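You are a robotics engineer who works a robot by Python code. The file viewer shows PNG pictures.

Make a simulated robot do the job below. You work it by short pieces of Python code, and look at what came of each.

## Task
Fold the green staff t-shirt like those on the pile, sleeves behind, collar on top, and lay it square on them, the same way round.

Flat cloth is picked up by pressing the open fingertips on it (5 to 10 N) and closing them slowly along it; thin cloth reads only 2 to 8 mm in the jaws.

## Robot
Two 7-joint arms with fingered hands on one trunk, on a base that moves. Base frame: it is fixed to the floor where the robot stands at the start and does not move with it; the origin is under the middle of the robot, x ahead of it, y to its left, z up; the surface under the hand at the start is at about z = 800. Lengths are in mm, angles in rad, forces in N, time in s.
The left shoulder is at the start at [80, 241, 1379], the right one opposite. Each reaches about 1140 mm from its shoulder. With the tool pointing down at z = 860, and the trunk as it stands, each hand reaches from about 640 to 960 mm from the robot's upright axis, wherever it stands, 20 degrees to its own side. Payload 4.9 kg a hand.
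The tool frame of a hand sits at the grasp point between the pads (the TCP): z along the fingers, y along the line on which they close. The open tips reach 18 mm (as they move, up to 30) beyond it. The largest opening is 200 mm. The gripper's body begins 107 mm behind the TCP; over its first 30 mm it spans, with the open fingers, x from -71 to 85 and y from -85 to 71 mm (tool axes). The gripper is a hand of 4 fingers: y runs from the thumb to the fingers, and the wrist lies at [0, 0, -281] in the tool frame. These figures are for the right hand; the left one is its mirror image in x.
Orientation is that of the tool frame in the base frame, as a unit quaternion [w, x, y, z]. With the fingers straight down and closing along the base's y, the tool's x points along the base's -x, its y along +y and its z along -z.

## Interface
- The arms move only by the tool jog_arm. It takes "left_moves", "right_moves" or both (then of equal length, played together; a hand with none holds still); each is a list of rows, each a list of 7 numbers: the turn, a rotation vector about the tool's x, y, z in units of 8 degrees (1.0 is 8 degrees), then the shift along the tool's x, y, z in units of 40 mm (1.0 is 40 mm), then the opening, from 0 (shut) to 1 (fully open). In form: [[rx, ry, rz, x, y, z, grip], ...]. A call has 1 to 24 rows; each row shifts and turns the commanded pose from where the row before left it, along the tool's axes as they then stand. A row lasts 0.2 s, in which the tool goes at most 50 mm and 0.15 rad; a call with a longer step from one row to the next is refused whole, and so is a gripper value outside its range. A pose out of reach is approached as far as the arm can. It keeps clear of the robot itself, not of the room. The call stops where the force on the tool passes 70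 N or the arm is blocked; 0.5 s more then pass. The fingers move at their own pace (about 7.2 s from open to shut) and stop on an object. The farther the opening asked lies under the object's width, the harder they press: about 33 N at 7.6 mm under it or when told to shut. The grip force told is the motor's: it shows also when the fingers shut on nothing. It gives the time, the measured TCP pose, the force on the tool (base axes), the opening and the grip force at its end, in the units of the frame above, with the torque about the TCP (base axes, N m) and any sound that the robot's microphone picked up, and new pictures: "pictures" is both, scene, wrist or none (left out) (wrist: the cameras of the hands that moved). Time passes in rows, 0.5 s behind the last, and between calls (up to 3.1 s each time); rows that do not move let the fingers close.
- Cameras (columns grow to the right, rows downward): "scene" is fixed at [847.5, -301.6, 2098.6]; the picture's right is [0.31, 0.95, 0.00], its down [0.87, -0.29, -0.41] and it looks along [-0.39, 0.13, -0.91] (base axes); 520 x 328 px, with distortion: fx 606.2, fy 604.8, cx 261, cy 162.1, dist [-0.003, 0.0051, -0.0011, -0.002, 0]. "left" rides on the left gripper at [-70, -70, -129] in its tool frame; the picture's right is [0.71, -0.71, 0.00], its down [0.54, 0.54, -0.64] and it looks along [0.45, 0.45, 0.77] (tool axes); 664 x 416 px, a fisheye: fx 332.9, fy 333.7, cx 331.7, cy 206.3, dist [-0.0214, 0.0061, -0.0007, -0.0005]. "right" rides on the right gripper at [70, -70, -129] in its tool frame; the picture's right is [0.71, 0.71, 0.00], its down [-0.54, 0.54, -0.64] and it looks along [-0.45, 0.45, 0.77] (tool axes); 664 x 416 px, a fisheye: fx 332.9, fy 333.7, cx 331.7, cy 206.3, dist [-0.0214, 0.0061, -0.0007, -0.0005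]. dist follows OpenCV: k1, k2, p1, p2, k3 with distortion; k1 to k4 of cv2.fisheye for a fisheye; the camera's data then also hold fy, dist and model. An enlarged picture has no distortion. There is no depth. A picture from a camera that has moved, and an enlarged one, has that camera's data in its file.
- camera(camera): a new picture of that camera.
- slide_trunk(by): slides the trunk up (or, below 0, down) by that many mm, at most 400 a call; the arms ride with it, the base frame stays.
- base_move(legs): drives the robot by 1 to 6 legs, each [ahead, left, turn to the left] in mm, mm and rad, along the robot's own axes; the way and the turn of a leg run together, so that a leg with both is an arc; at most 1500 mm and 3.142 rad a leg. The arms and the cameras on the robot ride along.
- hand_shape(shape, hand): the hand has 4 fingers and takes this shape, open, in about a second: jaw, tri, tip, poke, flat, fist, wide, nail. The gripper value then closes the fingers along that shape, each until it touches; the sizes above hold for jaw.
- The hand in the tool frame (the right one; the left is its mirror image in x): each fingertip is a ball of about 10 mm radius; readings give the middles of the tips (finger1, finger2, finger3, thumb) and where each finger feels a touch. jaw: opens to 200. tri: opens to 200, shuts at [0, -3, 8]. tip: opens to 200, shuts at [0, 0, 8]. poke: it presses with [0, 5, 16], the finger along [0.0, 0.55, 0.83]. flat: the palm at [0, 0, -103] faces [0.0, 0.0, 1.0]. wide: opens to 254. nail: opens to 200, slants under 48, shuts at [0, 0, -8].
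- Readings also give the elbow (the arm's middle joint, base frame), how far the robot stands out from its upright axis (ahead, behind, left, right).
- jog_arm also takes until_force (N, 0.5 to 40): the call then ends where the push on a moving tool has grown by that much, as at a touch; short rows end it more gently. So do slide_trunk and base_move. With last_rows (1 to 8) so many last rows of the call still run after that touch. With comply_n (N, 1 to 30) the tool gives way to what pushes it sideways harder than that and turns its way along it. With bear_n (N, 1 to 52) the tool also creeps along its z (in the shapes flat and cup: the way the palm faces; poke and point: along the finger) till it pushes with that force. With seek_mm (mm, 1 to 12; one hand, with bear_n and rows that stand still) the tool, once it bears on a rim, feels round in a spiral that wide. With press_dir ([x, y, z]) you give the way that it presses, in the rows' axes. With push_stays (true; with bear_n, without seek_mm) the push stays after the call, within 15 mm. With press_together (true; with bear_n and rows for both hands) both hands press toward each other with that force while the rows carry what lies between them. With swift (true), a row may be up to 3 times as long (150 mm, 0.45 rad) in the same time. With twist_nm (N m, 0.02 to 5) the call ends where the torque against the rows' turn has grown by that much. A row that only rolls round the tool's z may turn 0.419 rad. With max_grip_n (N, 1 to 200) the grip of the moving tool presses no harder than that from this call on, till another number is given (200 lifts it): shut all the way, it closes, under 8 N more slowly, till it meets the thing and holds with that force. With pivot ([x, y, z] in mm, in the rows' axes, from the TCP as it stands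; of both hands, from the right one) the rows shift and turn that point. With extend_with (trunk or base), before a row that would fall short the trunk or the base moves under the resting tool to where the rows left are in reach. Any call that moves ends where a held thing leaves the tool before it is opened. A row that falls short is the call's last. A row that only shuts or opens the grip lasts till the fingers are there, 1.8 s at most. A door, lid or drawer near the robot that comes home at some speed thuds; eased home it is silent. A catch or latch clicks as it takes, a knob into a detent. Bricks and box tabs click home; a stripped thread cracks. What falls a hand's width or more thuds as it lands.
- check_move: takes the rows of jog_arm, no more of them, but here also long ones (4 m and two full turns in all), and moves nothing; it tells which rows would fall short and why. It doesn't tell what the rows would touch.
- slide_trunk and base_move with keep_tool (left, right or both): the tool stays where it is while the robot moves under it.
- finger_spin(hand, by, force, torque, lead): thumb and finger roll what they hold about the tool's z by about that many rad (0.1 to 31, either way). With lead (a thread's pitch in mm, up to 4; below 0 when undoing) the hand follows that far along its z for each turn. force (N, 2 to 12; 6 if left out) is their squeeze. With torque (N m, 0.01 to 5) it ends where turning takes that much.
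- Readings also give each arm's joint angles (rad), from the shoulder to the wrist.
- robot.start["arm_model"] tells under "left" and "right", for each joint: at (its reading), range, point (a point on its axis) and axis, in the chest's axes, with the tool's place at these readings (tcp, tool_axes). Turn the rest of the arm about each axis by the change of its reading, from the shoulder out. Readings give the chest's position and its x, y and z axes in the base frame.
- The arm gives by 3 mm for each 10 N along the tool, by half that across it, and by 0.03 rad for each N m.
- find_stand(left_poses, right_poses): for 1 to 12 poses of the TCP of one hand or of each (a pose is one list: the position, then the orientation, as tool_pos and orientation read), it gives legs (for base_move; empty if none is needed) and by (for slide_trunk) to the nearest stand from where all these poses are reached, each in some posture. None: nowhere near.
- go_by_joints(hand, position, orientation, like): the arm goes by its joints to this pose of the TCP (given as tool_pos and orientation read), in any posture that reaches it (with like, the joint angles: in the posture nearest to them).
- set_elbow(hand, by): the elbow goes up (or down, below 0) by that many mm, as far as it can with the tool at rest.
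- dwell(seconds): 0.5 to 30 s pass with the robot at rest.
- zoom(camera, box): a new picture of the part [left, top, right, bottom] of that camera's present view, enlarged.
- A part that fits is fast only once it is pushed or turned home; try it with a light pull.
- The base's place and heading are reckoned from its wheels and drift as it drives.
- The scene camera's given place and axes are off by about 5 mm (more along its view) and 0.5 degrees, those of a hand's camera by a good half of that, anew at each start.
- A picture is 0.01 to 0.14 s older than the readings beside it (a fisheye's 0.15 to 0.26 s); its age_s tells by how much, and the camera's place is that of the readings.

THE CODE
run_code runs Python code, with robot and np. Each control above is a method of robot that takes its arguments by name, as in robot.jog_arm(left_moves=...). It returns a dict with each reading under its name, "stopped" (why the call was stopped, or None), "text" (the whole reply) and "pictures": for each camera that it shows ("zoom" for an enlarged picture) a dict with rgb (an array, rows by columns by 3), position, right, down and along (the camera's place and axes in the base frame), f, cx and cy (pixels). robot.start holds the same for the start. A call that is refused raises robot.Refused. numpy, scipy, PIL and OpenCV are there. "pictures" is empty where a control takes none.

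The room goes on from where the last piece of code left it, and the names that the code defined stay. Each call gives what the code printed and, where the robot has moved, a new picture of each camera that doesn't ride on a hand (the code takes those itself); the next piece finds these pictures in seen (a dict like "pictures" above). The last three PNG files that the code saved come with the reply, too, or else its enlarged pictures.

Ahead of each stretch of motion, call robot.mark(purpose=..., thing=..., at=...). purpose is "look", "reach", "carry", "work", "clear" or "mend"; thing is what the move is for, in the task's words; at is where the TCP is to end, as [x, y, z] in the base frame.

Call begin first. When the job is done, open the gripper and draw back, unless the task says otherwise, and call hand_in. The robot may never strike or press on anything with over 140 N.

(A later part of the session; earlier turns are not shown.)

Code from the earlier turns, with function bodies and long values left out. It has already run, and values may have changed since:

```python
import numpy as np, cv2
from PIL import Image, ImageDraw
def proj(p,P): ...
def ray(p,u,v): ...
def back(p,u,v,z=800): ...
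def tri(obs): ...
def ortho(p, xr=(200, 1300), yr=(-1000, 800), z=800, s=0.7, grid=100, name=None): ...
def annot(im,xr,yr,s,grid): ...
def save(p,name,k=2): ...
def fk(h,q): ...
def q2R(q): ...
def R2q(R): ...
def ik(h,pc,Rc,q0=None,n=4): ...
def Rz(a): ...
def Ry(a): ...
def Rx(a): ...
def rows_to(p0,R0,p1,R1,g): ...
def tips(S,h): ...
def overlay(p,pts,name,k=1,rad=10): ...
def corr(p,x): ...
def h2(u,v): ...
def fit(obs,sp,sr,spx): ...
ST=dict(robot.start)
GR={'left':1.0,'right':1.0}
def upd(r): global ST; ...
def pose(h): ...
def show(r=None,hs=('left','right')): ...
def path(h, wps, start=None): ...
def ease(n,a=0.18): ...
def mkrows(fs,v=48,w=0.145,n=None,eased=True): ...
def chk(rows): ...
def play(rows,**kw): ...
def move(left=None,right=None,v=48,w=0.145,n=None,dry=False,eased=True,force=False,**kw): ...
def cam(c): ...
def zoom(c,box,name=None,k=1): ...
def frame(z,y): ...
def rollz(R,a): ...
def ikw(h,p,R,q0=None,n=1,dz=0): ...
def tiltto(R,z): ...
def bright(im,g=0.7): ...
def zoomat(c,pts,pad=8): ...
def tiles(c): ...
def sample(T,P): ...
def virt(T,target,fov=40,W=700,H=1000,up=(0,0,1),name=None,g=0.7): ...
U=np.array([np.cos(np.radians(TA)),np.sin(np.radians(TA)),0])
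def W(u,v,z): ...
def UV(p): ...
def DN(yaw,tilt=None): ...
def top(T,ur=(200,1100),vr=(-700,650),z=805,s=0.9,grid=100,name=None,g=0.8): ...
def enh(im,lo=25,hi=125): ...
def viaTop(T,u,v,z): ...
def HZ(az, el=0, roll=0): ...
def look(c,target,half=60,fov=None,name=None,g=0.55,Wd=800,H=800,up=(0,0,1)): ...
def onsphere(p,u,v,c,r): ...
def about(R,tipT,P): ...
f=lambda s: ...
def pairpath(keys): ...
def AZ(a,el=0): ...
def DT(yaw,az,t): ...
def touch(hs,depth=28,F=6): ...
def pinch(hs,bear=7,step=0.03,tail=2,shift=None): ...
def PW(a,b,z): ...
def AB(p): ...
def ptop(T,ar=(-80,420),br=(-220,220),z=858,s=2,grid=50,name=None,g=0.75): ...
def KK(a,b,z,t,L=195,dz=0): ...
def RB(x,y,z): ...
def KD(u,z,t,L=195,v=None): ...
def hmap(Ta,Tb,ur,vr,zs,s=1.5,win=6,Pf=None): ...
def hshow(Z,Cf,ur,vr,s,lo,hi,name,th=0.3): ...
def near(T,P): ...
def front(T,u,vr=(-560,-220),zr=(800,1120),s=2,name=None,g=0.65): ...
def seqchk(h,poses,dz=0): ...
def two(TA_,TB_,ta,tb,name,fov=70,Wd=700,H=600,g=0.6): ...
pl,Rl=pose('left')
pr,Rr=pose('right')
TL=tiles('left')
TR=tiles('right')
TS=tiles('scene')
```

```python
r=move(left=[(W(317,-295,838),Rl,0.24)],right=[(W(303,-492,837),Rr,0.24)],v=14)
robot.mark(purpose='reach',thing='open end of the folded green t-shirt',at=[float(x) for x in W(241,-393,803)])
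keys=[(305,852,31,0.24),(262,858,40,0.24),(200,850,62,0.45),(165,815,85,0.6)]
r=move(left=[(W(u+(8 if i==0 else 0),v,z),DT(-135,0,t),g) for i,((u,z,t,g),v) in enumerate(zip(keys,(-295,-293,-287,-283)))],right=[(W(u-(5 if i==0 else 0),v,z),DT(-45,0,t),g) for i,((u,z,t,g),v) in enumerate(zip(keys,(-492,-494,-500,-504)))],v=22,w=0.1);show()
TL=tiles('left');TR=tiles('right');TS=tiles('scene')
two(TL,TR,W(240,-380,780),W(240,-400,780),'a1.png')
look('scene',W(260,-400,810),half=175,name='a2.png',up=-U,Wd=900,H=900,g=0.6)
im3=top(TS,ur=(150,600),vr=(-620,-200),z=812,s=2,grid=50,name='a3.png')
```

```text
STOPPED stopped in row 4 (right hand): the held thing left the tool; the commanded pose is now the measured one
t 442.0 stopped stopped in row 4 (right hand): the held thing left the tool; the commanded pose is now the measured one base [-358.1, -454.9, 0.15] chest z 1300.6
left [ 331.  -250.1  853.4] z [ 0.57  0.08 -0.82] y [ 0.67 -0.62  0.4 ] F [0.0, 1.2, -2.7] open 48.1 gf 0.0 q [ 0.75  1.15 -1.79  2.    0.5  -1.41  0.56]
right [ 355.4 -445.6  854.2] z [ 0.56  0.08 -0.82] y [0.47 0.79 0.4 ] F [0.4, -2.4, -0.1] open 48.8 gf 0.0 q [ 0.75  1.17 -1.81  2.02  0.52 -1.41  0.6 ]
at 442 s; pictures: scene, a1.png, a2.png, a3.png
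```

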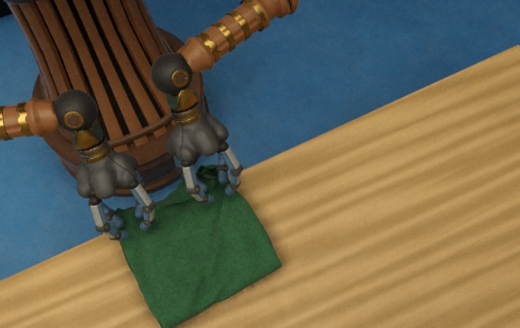

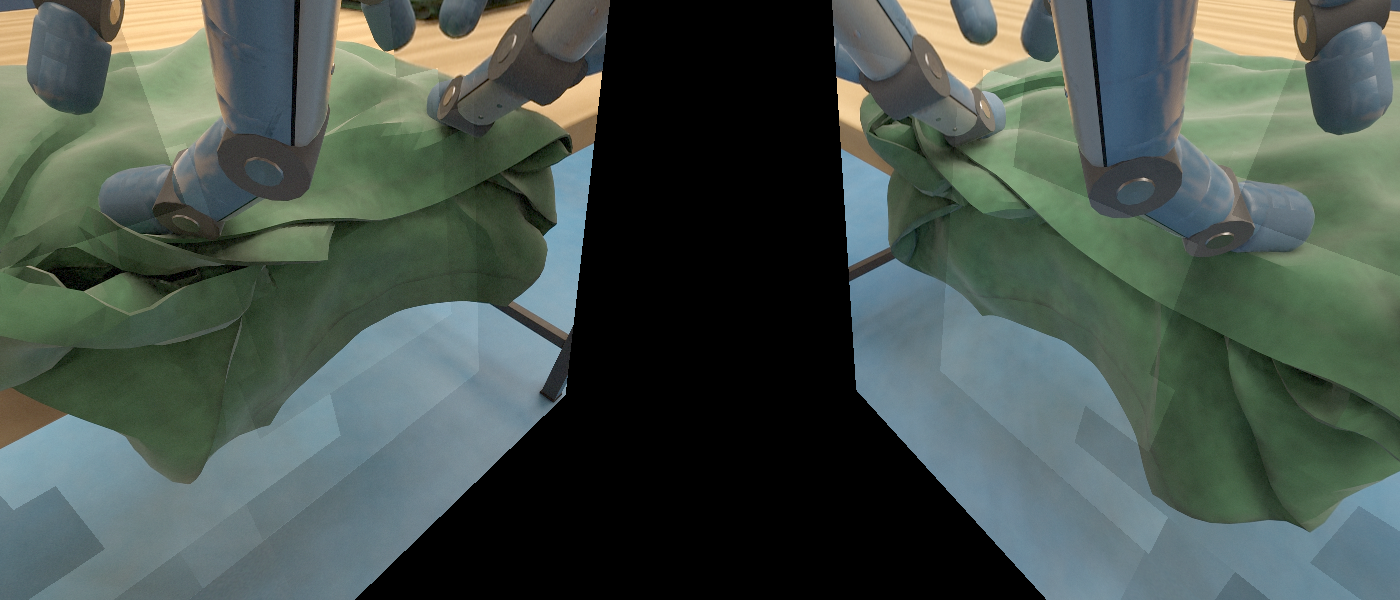

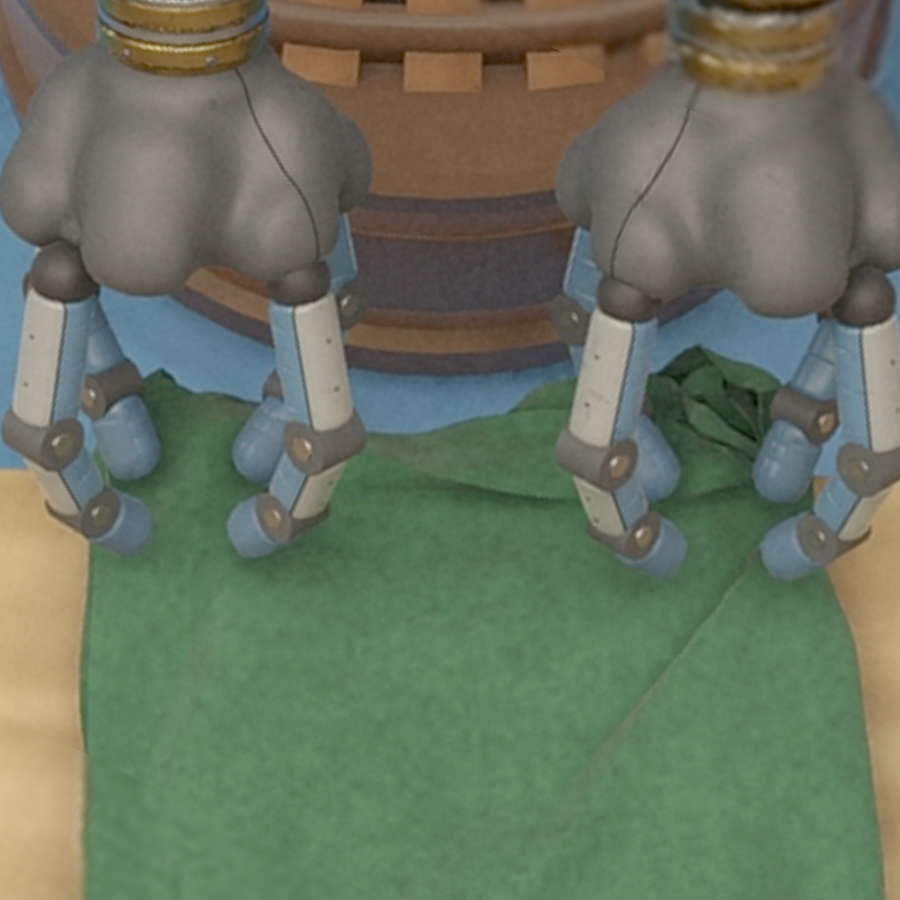

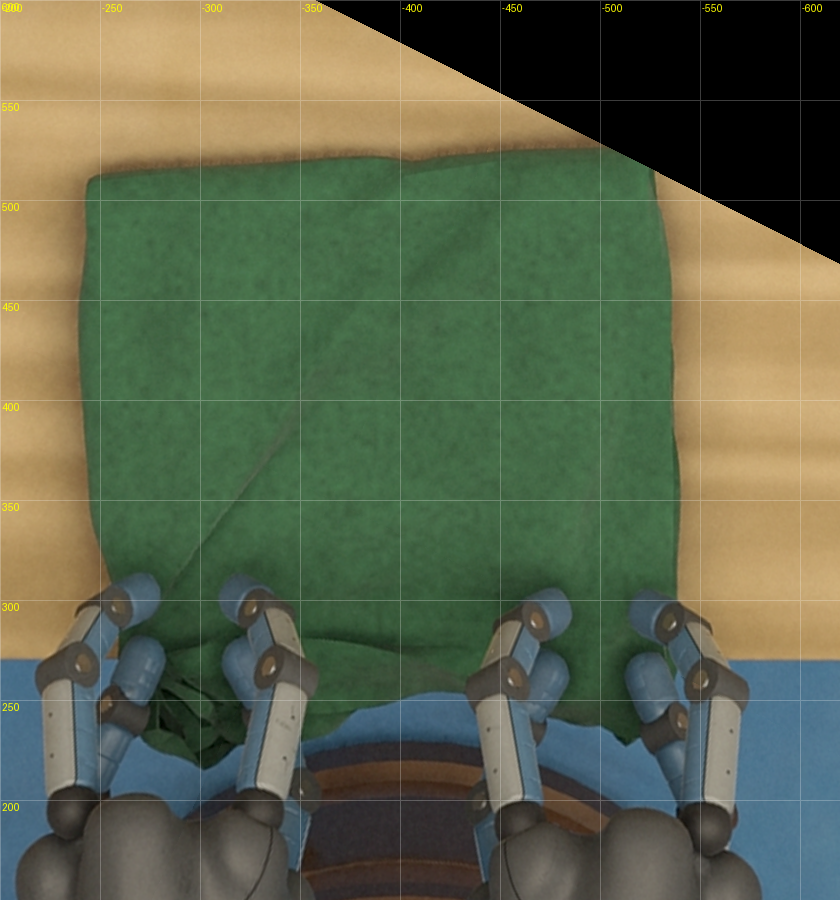

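```python
keys=[(255,857,42,0.24),(200,850,62,0.45),(160,815,85,0.6)]
r=move(left=[(W(u,v,z),DT(-135,0,t),g) for (u,z,t,g),v in zip(keys,(-293,-287,-283))],right=[(W(u,v,z),DT(-45,0,t),g) for (u,z,t,g),v in zip(keys,(-494,-500,-504))],v=24,w=0.11);show()
TL=tiles('left');TR=tiles('right');TS=tiles('scene')
two(TL,TR,W(240,-380,780),W(240,-400,780),'a1.png')
look('scene',W(260,-400,810),half=175,name='a2.png',up=-U,Wd=900,H=900,g=0.6)
im3=top(TS,ur=(150,600),vr=(-620,-200),z=812,s=2,grid=50,name='a3.png')
```

```text
t 445.6 stopped None base [-358.1, -454.9, 0.15] chest z 1300.8
left [ 199.6 -256.1  815.1] z [ 0.99  0.14 -0.09] y [ 0.17 -0.69  0.71] F [-0.6, -0.3, -3.2] open 119.1 gf 0.0 q [ 0.91  0.94 -2.52  2.03 -0.94 -1.6   1.12]
right [ 230.6 -475.7  815.1] z [ 0.99  0.15 -0.09] y [-0.04  0.71  0.71] F [-0.5, -2.4, 0.9] open 119.1 gf 0.1 q [ 0.86  0.95 -2.52  2.03 -0.92 -1.66  1.14]
at 446 s; pictures: scene, a1.png, a2.png, a3.png
```

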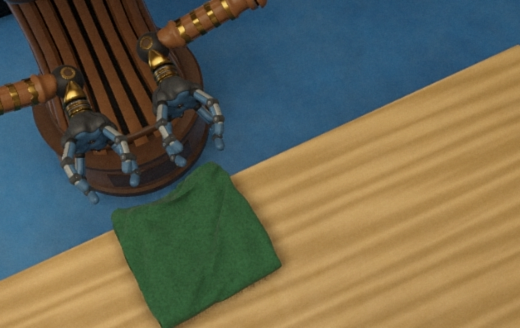

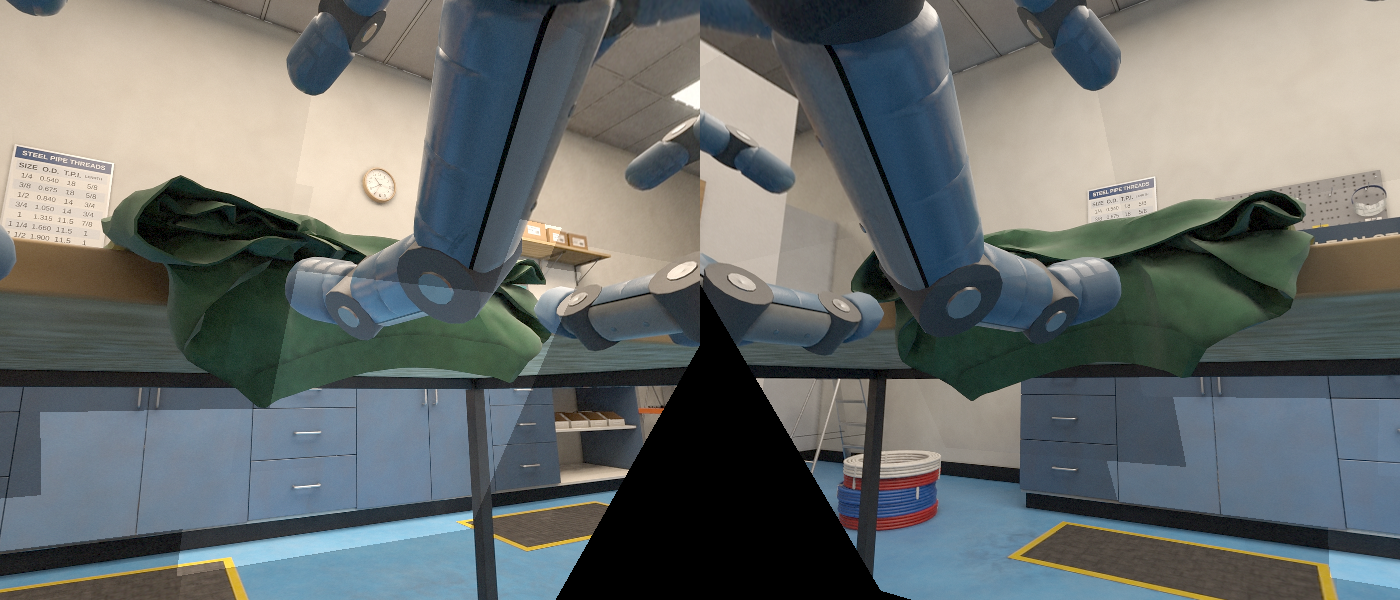

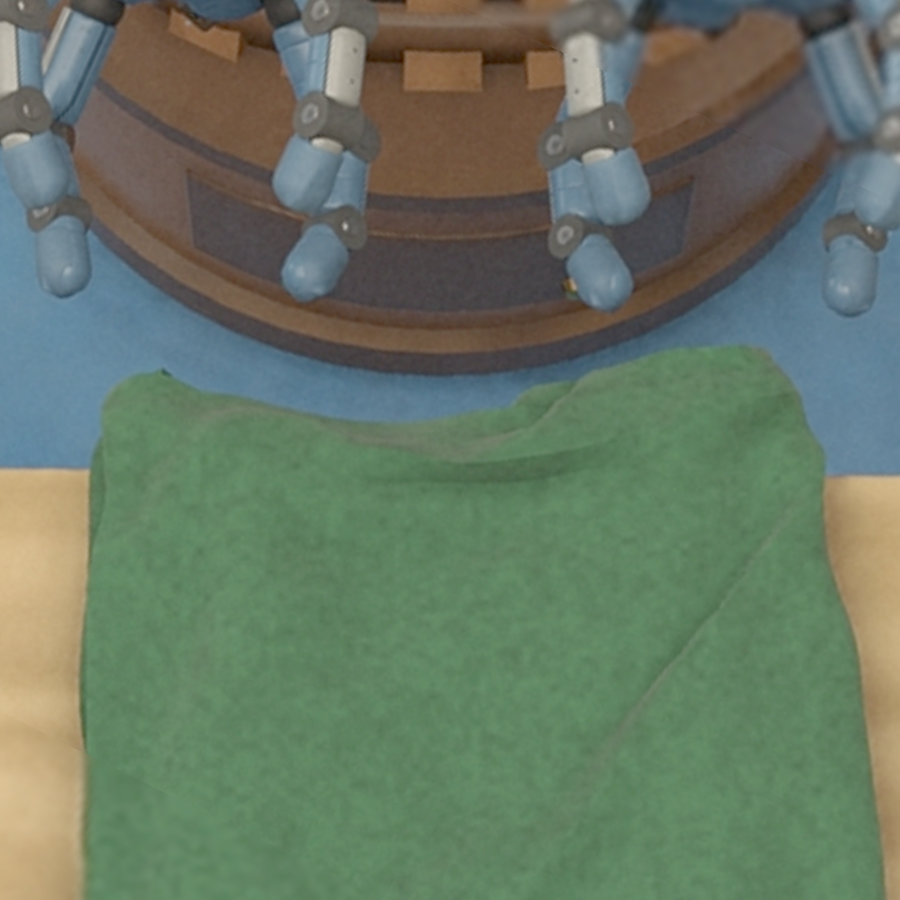

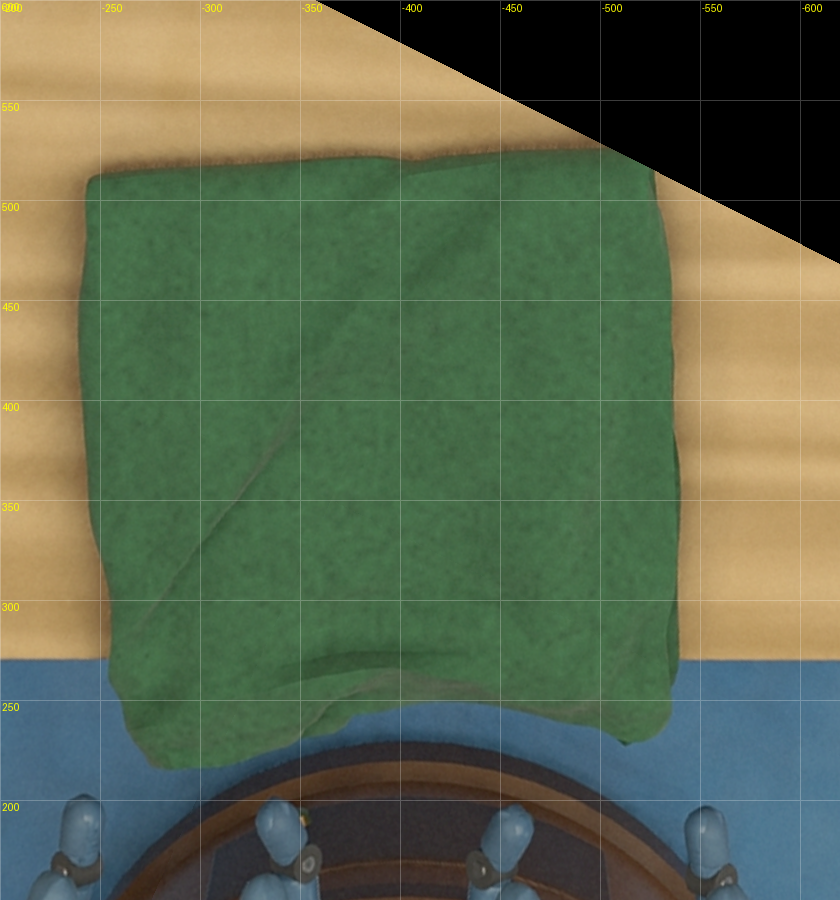

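```python
print(UV(cam('left')['position']),UV(cam('right')['position']))
A=front(TL,240,vr=(-580,-200),zr=(700,860),s=3,g=0.5);B=front(TR,240,vr=(-580,-200),zr=(700,860),s=3,g=0.5)
Image.fromarray(np.vstack([A,B])).save('a1.png')
```

```text
[  21.7 -281.8  728.7] [  21.5 -508.6  733.1]
at 446 s; pictures: a1.png
```

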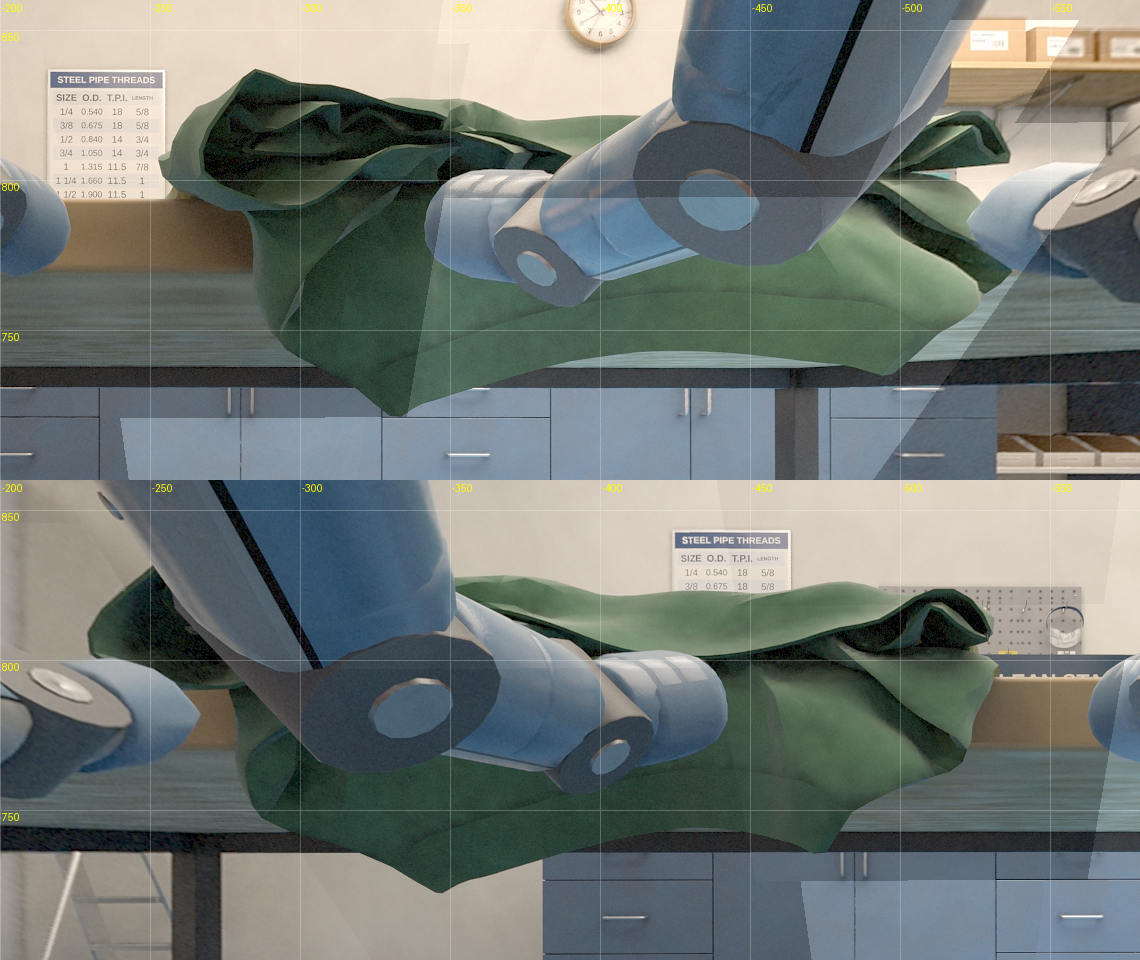

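```python
vL,vR=-300,-508
def HP(keys,n):
    # keys: (u,z,tilt,opening mm) with a row count each; opening ramps with the rows
    rows={}
    fs={}
    for h,v,y in(('left',vL,-135),('right',vR,-45)):
        t=np.r_[0,np.cumsum(n)]/sum(n)
        f=path(h,[(W(u,v,z),DT(y,0,tl),o/200,t[i+1]) for i,(u,z,tl,o) in enumerate(keys)])
        gs=np.r_[GR[h],[k[3]/200 for k in keys]]
        fs[h]=(lambda s,f=f,gs=gs,t=t:(f(s)[0],f(s)[1],float(np.interp(s,t,gs))))
    return dict(left=fs['left'],right=fs['right'],n=int(sum(n)),eased=False)
print(move(**HP([(192,786,88,185),(268,783,90,185)],[12,6]),dry=True))
```

```text
rows 18 ok
True
at 446 s; pictures: scene
```

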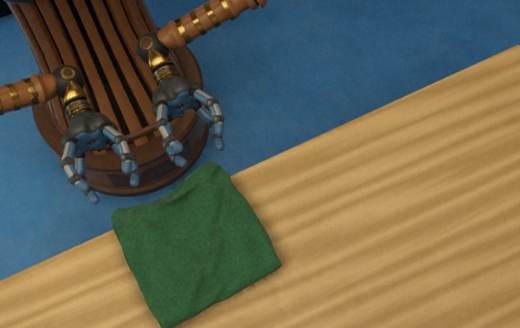

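```python
robot.mark(purpose='reach',thing='open end of the folded green t-shirt',at=[float(x) for x in W(235,-404,808)])
r=move(**HP([(192,786,88,185),(268,783,90,185)],[12,6]));show()
for h in('left','right'):
    p,R=pose(h);print([UV(p+R@np.array(t)).round(0) for t in ST[h+'_fingertips']])
TL=tiles('left');TR=tiles('right');TS=tiles('scene')
Image.fromarray(np.vstack([bright(cam('left')['rgb'][::-1,::-1],0.6),bright(cam('right')['rgb'][::-1,::-1],0.6)])).save('a2.png')
two(TL,TR,W(250,-370,770),W(250,-440,770),'a1.png',fov=80)
im3=top(TS,ur=(150,600),vr=(-620,-200),z=812,s=2,grid=50,name='a3.png')
```

```text
t 449.7 stopped None base [-358.1, -454.9, 0.15] chest z 1300.2
left [ 308.3 -258.5  783.5] z [0.99 0.15 0.  ] y [ 0.1  -0.7   0.71] F [-1.2, 0.5, -3.7] open 183.5 gf 0.1 q [ 0.76  0.88 -2.33  1.71 -0.96 -1.46  1.24]
right [ 339.3 -464.2  783.4] z [ 0.99  0.14 -0.01] y [-0.1  0.7  0.7] F [0.9, -2.9, 1.4] open 185.4 gf 0.0 q [ 0.76  0.94 -2.37  1.73 -0.92 -1.5   1.28]
[array([ 276., -372.,  711.]), array([ 276., -373.,  856.]), array([ 275., -228.,  855.]), array([ 275., -228.,  711.])]
[array([ 277., -436.,  710.]), array([ 278., -435.,  855.]), array([ 278., -580.,  856.]), array([ 275., -580.,  711.])]
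at 450 s; pictures: scene, _r.png, a1.png, a3.png
```

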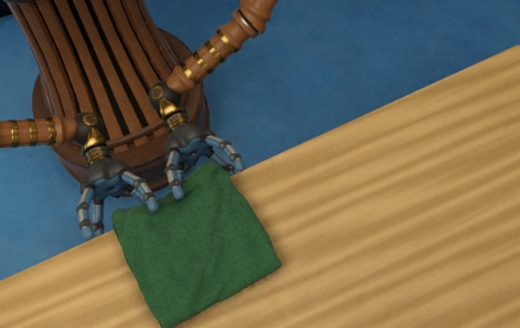

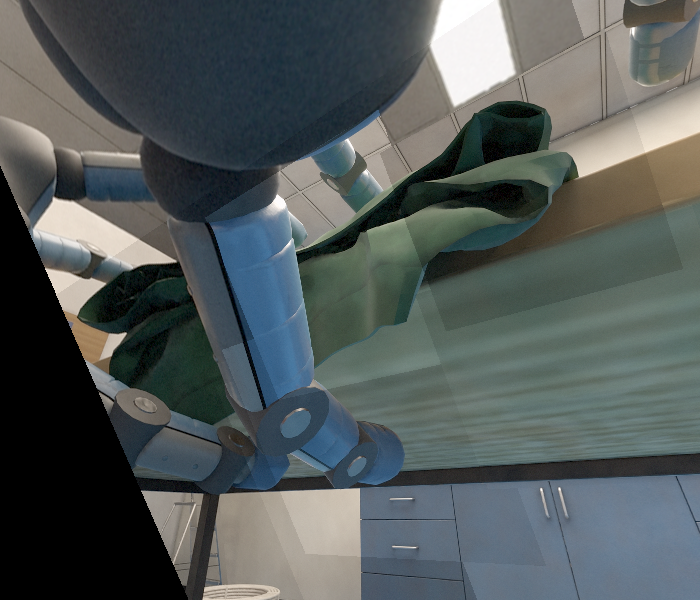

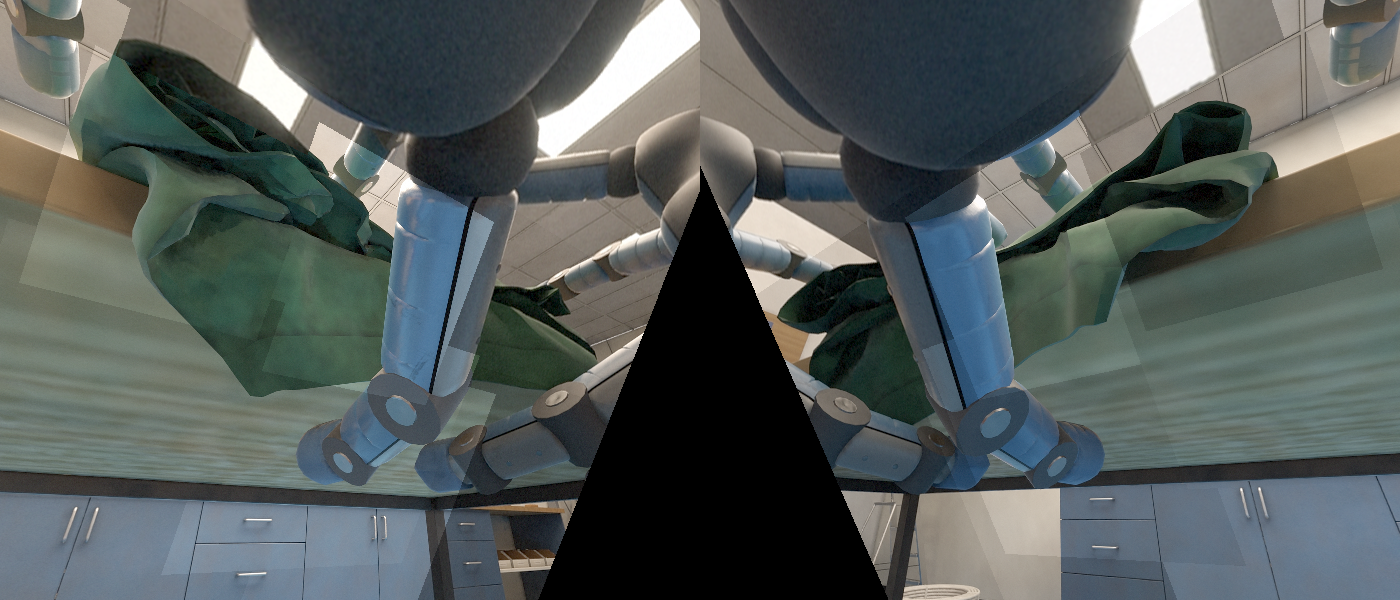

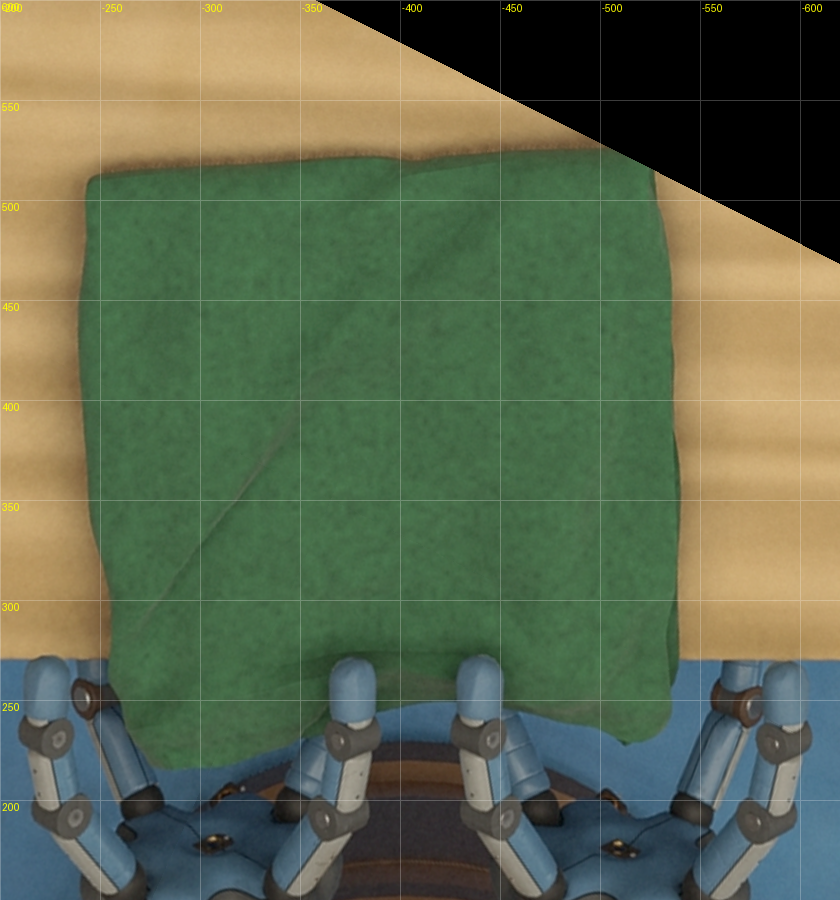

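```python
robot.mark(purpose='reach',thing='open end of the folded green t-shirt',at=[float(x) for x in W(235,-404,808)])
r=move(**HP([(254,805,90,165),(237,819,90,130),(234,816,90,80)],[4,7,10]));show()
for h in('left','right'):
    p,R=pose(h);print([UV(p+R@np.array(t)).round(0) for t in ST[h+'_fingertips']])
TL=tiles('left');TR=tiles('right');TS=tiles('scene')
two(TL,TR,W(235,-350,790),W(235,-460,790),'a1.png',fov=80)
look('scene',W(240,-404,810),half=175,name='a2.png',up=-U,Wd=900,H=900,g=0.6)
Image.fromarray(np.vstack([bright(cam('left')['rgb'][::-1,::-1],0.6),bright(cam('right')['rgb'][::-1,::-1],0.6)])).save('a3.png')
```

```text
t 457.0 stopped None base [-358.1, -454.9, 0.15] chest z 1300.0
left [ 274.3 -263.1  815.8] z [0.99 0.14 0.  ] y [ 0.1 -0.7  0.7] F [-1.7, -1.1, -3.7] open 78.4 gf 0.0 q [ 0.82  0.91 -2.37  1.86 -0.97 -1.52  1.16]
right [ 303.9 -469.   815.8] z [0.99 0.14 0.01] y [-0.1   0.7   0.71] F [0.2, -3.8, 1.4] open 79.2 gf 0.0 q [ 0.8   0.96 -2.41  1.87 -0.94 -1.58  1.22]
[array([ 242., -335.,  780.]), array([ 241., -334.,  850.]), array([ 241., -266.,  850.]), array([ 241., -266.,  781.])]
[array([ 241., -474.,  782.]), array([ 241., -473.,  851.]), array([ 241., -542.,  850.]), array([ 241., -542.,  781.])]
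at 457 s; pictures: scene, a1.png, a2.png, a3.png
```

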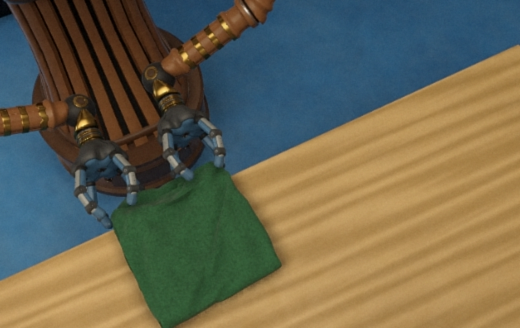

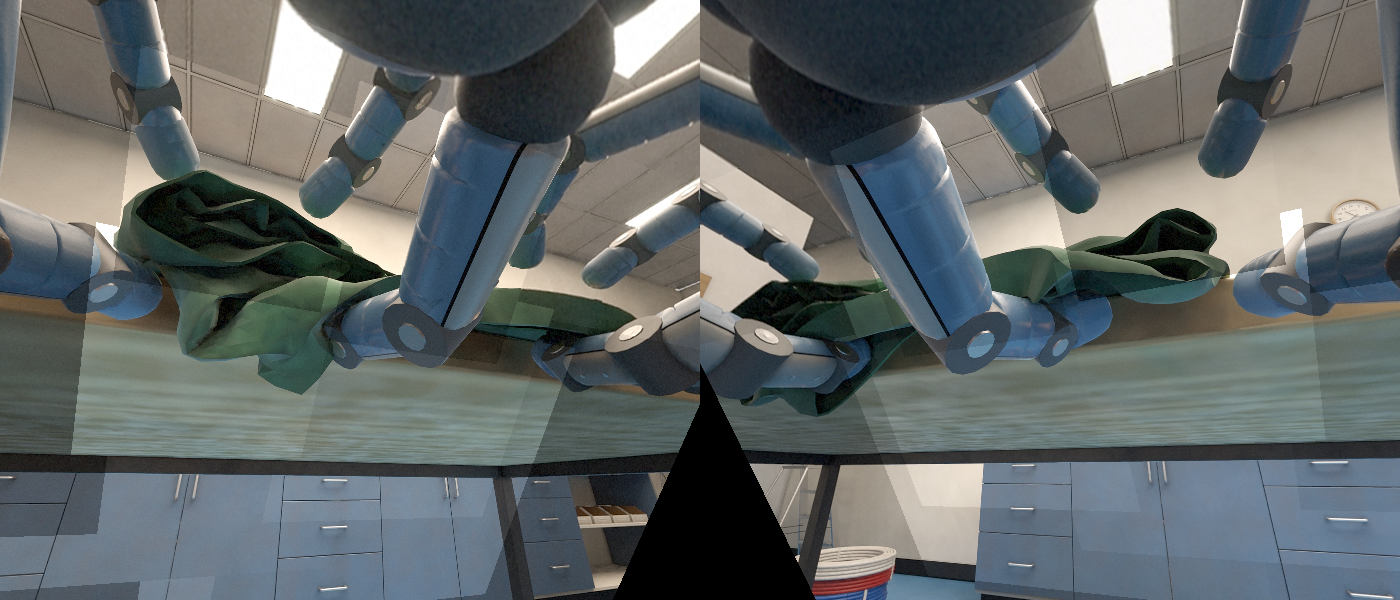

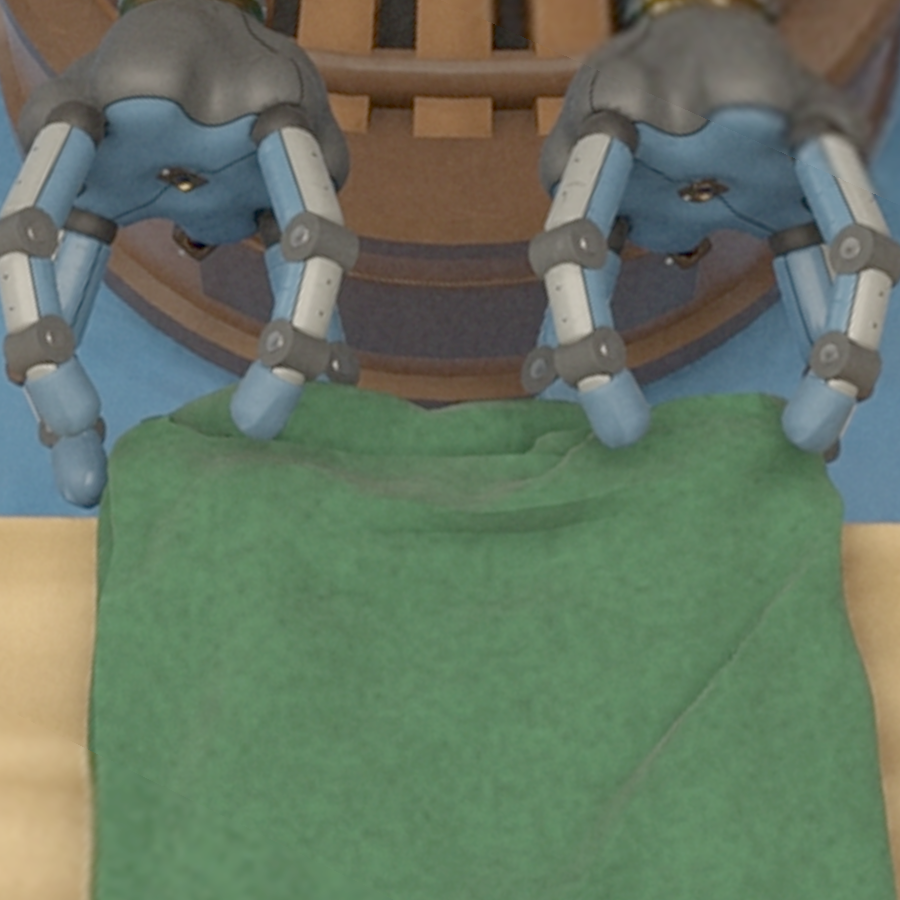

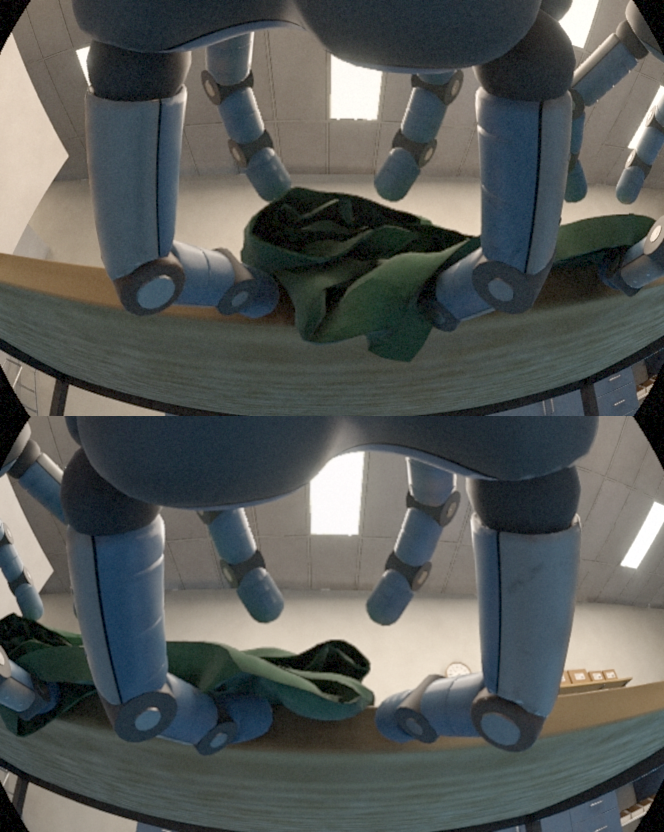

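```python
def HK(h,keys):
    # keys: (u,v,z,tilt,opening mm,rows)
    n=[k[5] for k in keys];t=np.r_[0,np.cumsum(n)]/sum(n);y=-135 if h=='left' else -45
    f=path(h,[(W(u,v,z),DT(y,0,tl),o/200,t[i+1]) for i,(u,v,z,tl,o,_) in enumerate(keys)])
    gs=np.r_[GR[h],[k[4]/200 for k in keys]]
    return (lambda s:(f(s)[0],f(s)[1],float(np.interp(s,t,gs))))
robot.mark(purpose='mend',thing='left shoulder of the folded green t-shirt: scoop it flat',at=[float(x) for x in W(234,-297,810)])
r=move(left=HK('left',[(237,-300,812,90,130,9),(250,-296,790,90,165,7),(262,-285,777,90,185,4)]),
       right=HK('right',[(236,-506,811,90,30,9),(236,-506,809,90,0,6),(236,-506,809,90,0,5)]),n=20,eased=False);show()
TL=tiles('left');TR=tiles('right');TS=tiles('scene')
two(TL,TR,W(245,-330,770),W(235,-460,790),'a1.png',fov=80)
look('scene',W(240,-404,810),half=175,name='a2.png',up=-U,Wd=900,H=900,g=0.6)
A=front(TL,245,vr=(-480,-200),zr=(680,860),s=3,g=0.5);B=front(TR,245,vr=(-480,-200),zr=(680,860),s=3,g=0.5)
Image.fromarray(np.vstack([A,B])).save('a3.png')
```

```text
t 462.3 stopped None base [-358.1, -454.9, 0.15] chest z 1300.2
left [ 300.6 -243.7  777.2] z [0.99 0.14 0.  ] y [ 0.1  -0.7   0.71] F [-0.8, 0.2, -2.3] open 181.7 gf 0.0 q [ 0.8   0.89 -2.36  1.71 -0.97 -1.45  1.26]
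right [ 307.1 -466.2  808.9] z [0.99 0.15 0.  ] y [-0.11  0.7   0.71] F [2.5, -3.6, 0.8] open 30.0 gf 32.9 q [ 0.8   0.95 -2.41  1.84 -0.94 -1.56  1.23]
at 462 s; pictures: scene, a1.png, a2.png, a3.png
```

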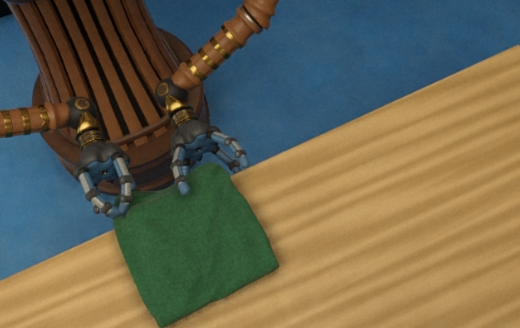

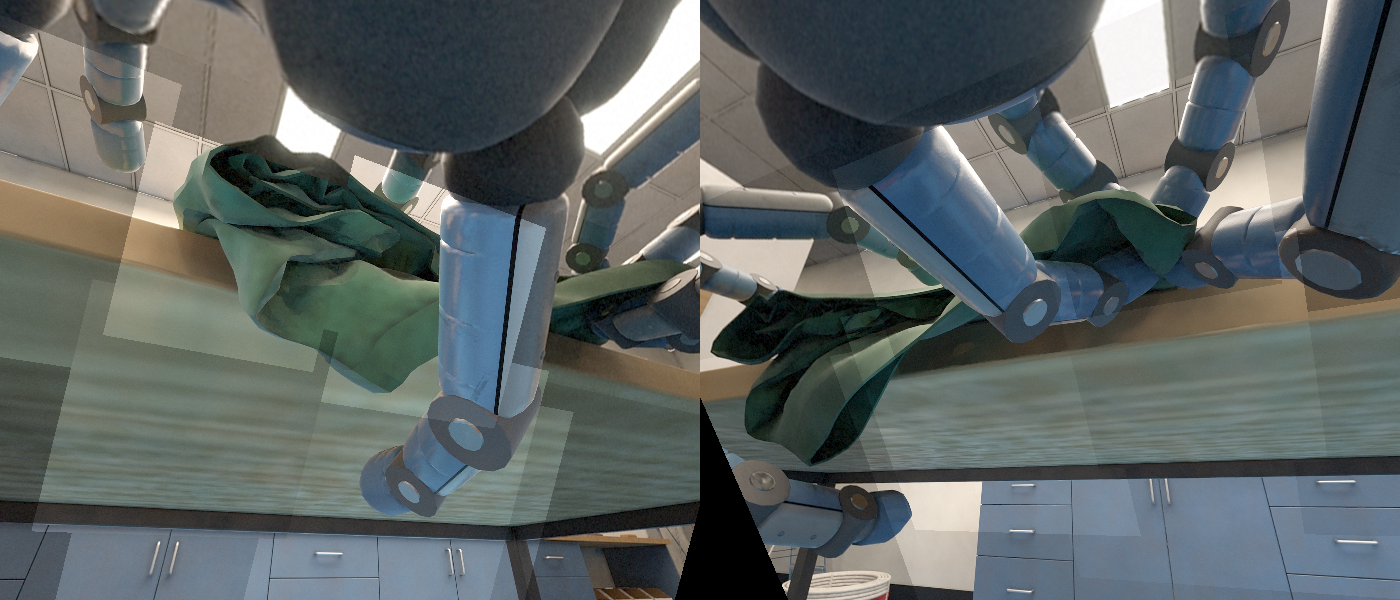

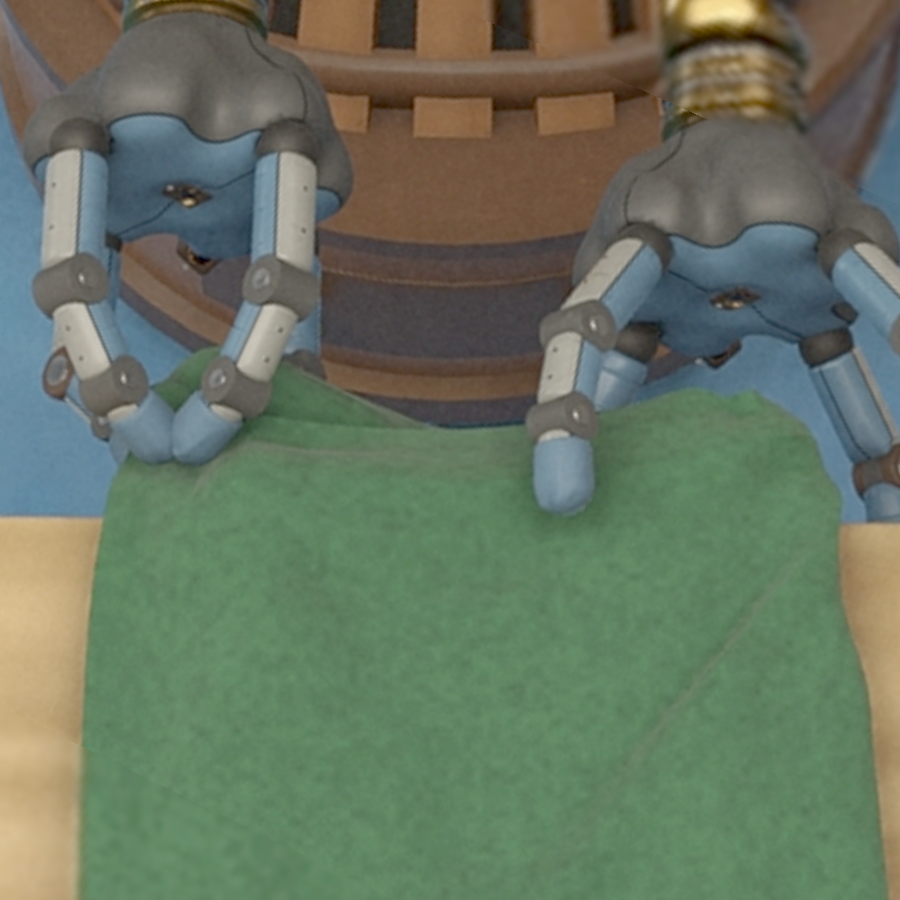

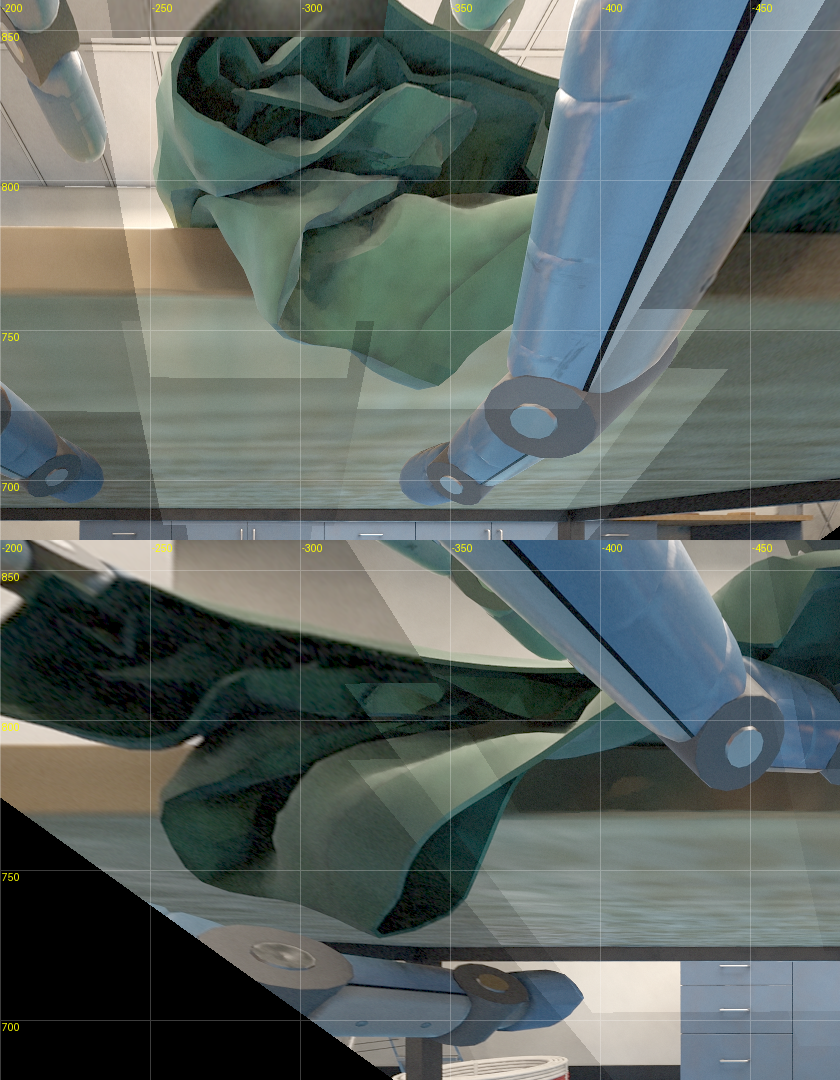

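```python
def tips():
    for h in('left','right'):
        p,R=pose(h);print(h,[UV(p+R@np.array(t)).round(0).tolist() for t in ST[h+'_fingertips']],{k:v for k,v in ST.items() if k.startswith(h) and 'touch' in k})
tips()
r=move(left=HK('left',[(262,-236,779,90,182,4),(253,-243,805,90,165,4),(236,-255,819,90,130,7),(233,-273,817,90,80,10),(233,-284,815,90,50,6)]),n=31,eased=False);show();tips()
TL=tiles('left');TR=tiles('right');TS=tiles('scene')
two(TL,TR,W(235,-310,800),W(235,-480,800),'a1.png',fov=70)
look('scene',W(240,-404,810),half=175,name='a2.png',up=-U,Wd=900,H=900,g=0.6)
look('right',W(235,-310,795),half=70,name='a3.png');
```

```text
left [[270.0, -356.0, 705.0], [270.0, -357.0, 849.0], [270.0, -212.0, 849.0], [270.0, -212.0, 705.0]] {}
right [[238.0, -497.0, 799.0], [239.0, -499.0, 819.0], [238.0, -512.0, 818.0], [240.0, -517.0, 797.0]] {}
t 469.4 stopped None base [-358.1, -454.9, 0.15] chest z 1300.8
left [ 271.8 -247.5  814.7] z [ 0.99  0.15 -0.  ] y [ 0.11 -0.7   0.71] F [-0.9, -0.2, -2.0] open 48.1 gf 6.4 q [ 0.85  0.92 -2.39  1.86 -0.97 -1.51  1.18]
right [ 307.  -466.2  809. ] z [0.99 0.15 0.  ] y [-0.11  0.7   0.71] F [2.7, -2.6, 0.9] open 28.9 gf 32.5 q [ 0.8   0.95 -2.41  1.84 -0.94 -1.56  1.23]
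left [[238.0, -299.0, 798.0], [237.0, -301.0, 830.0], [236.0, -268.0, 831.0], [238.0, -264.0, 795.0]] {}
right [[238.0, -497.0, 799.0], [239.0, -499.0, 819.0], [237.0, -512.0, 818.0], [240.0, -516.0, 799.0]] {}
at 471 s; pictures: scene, a1.png, a2.png, a3.png
```

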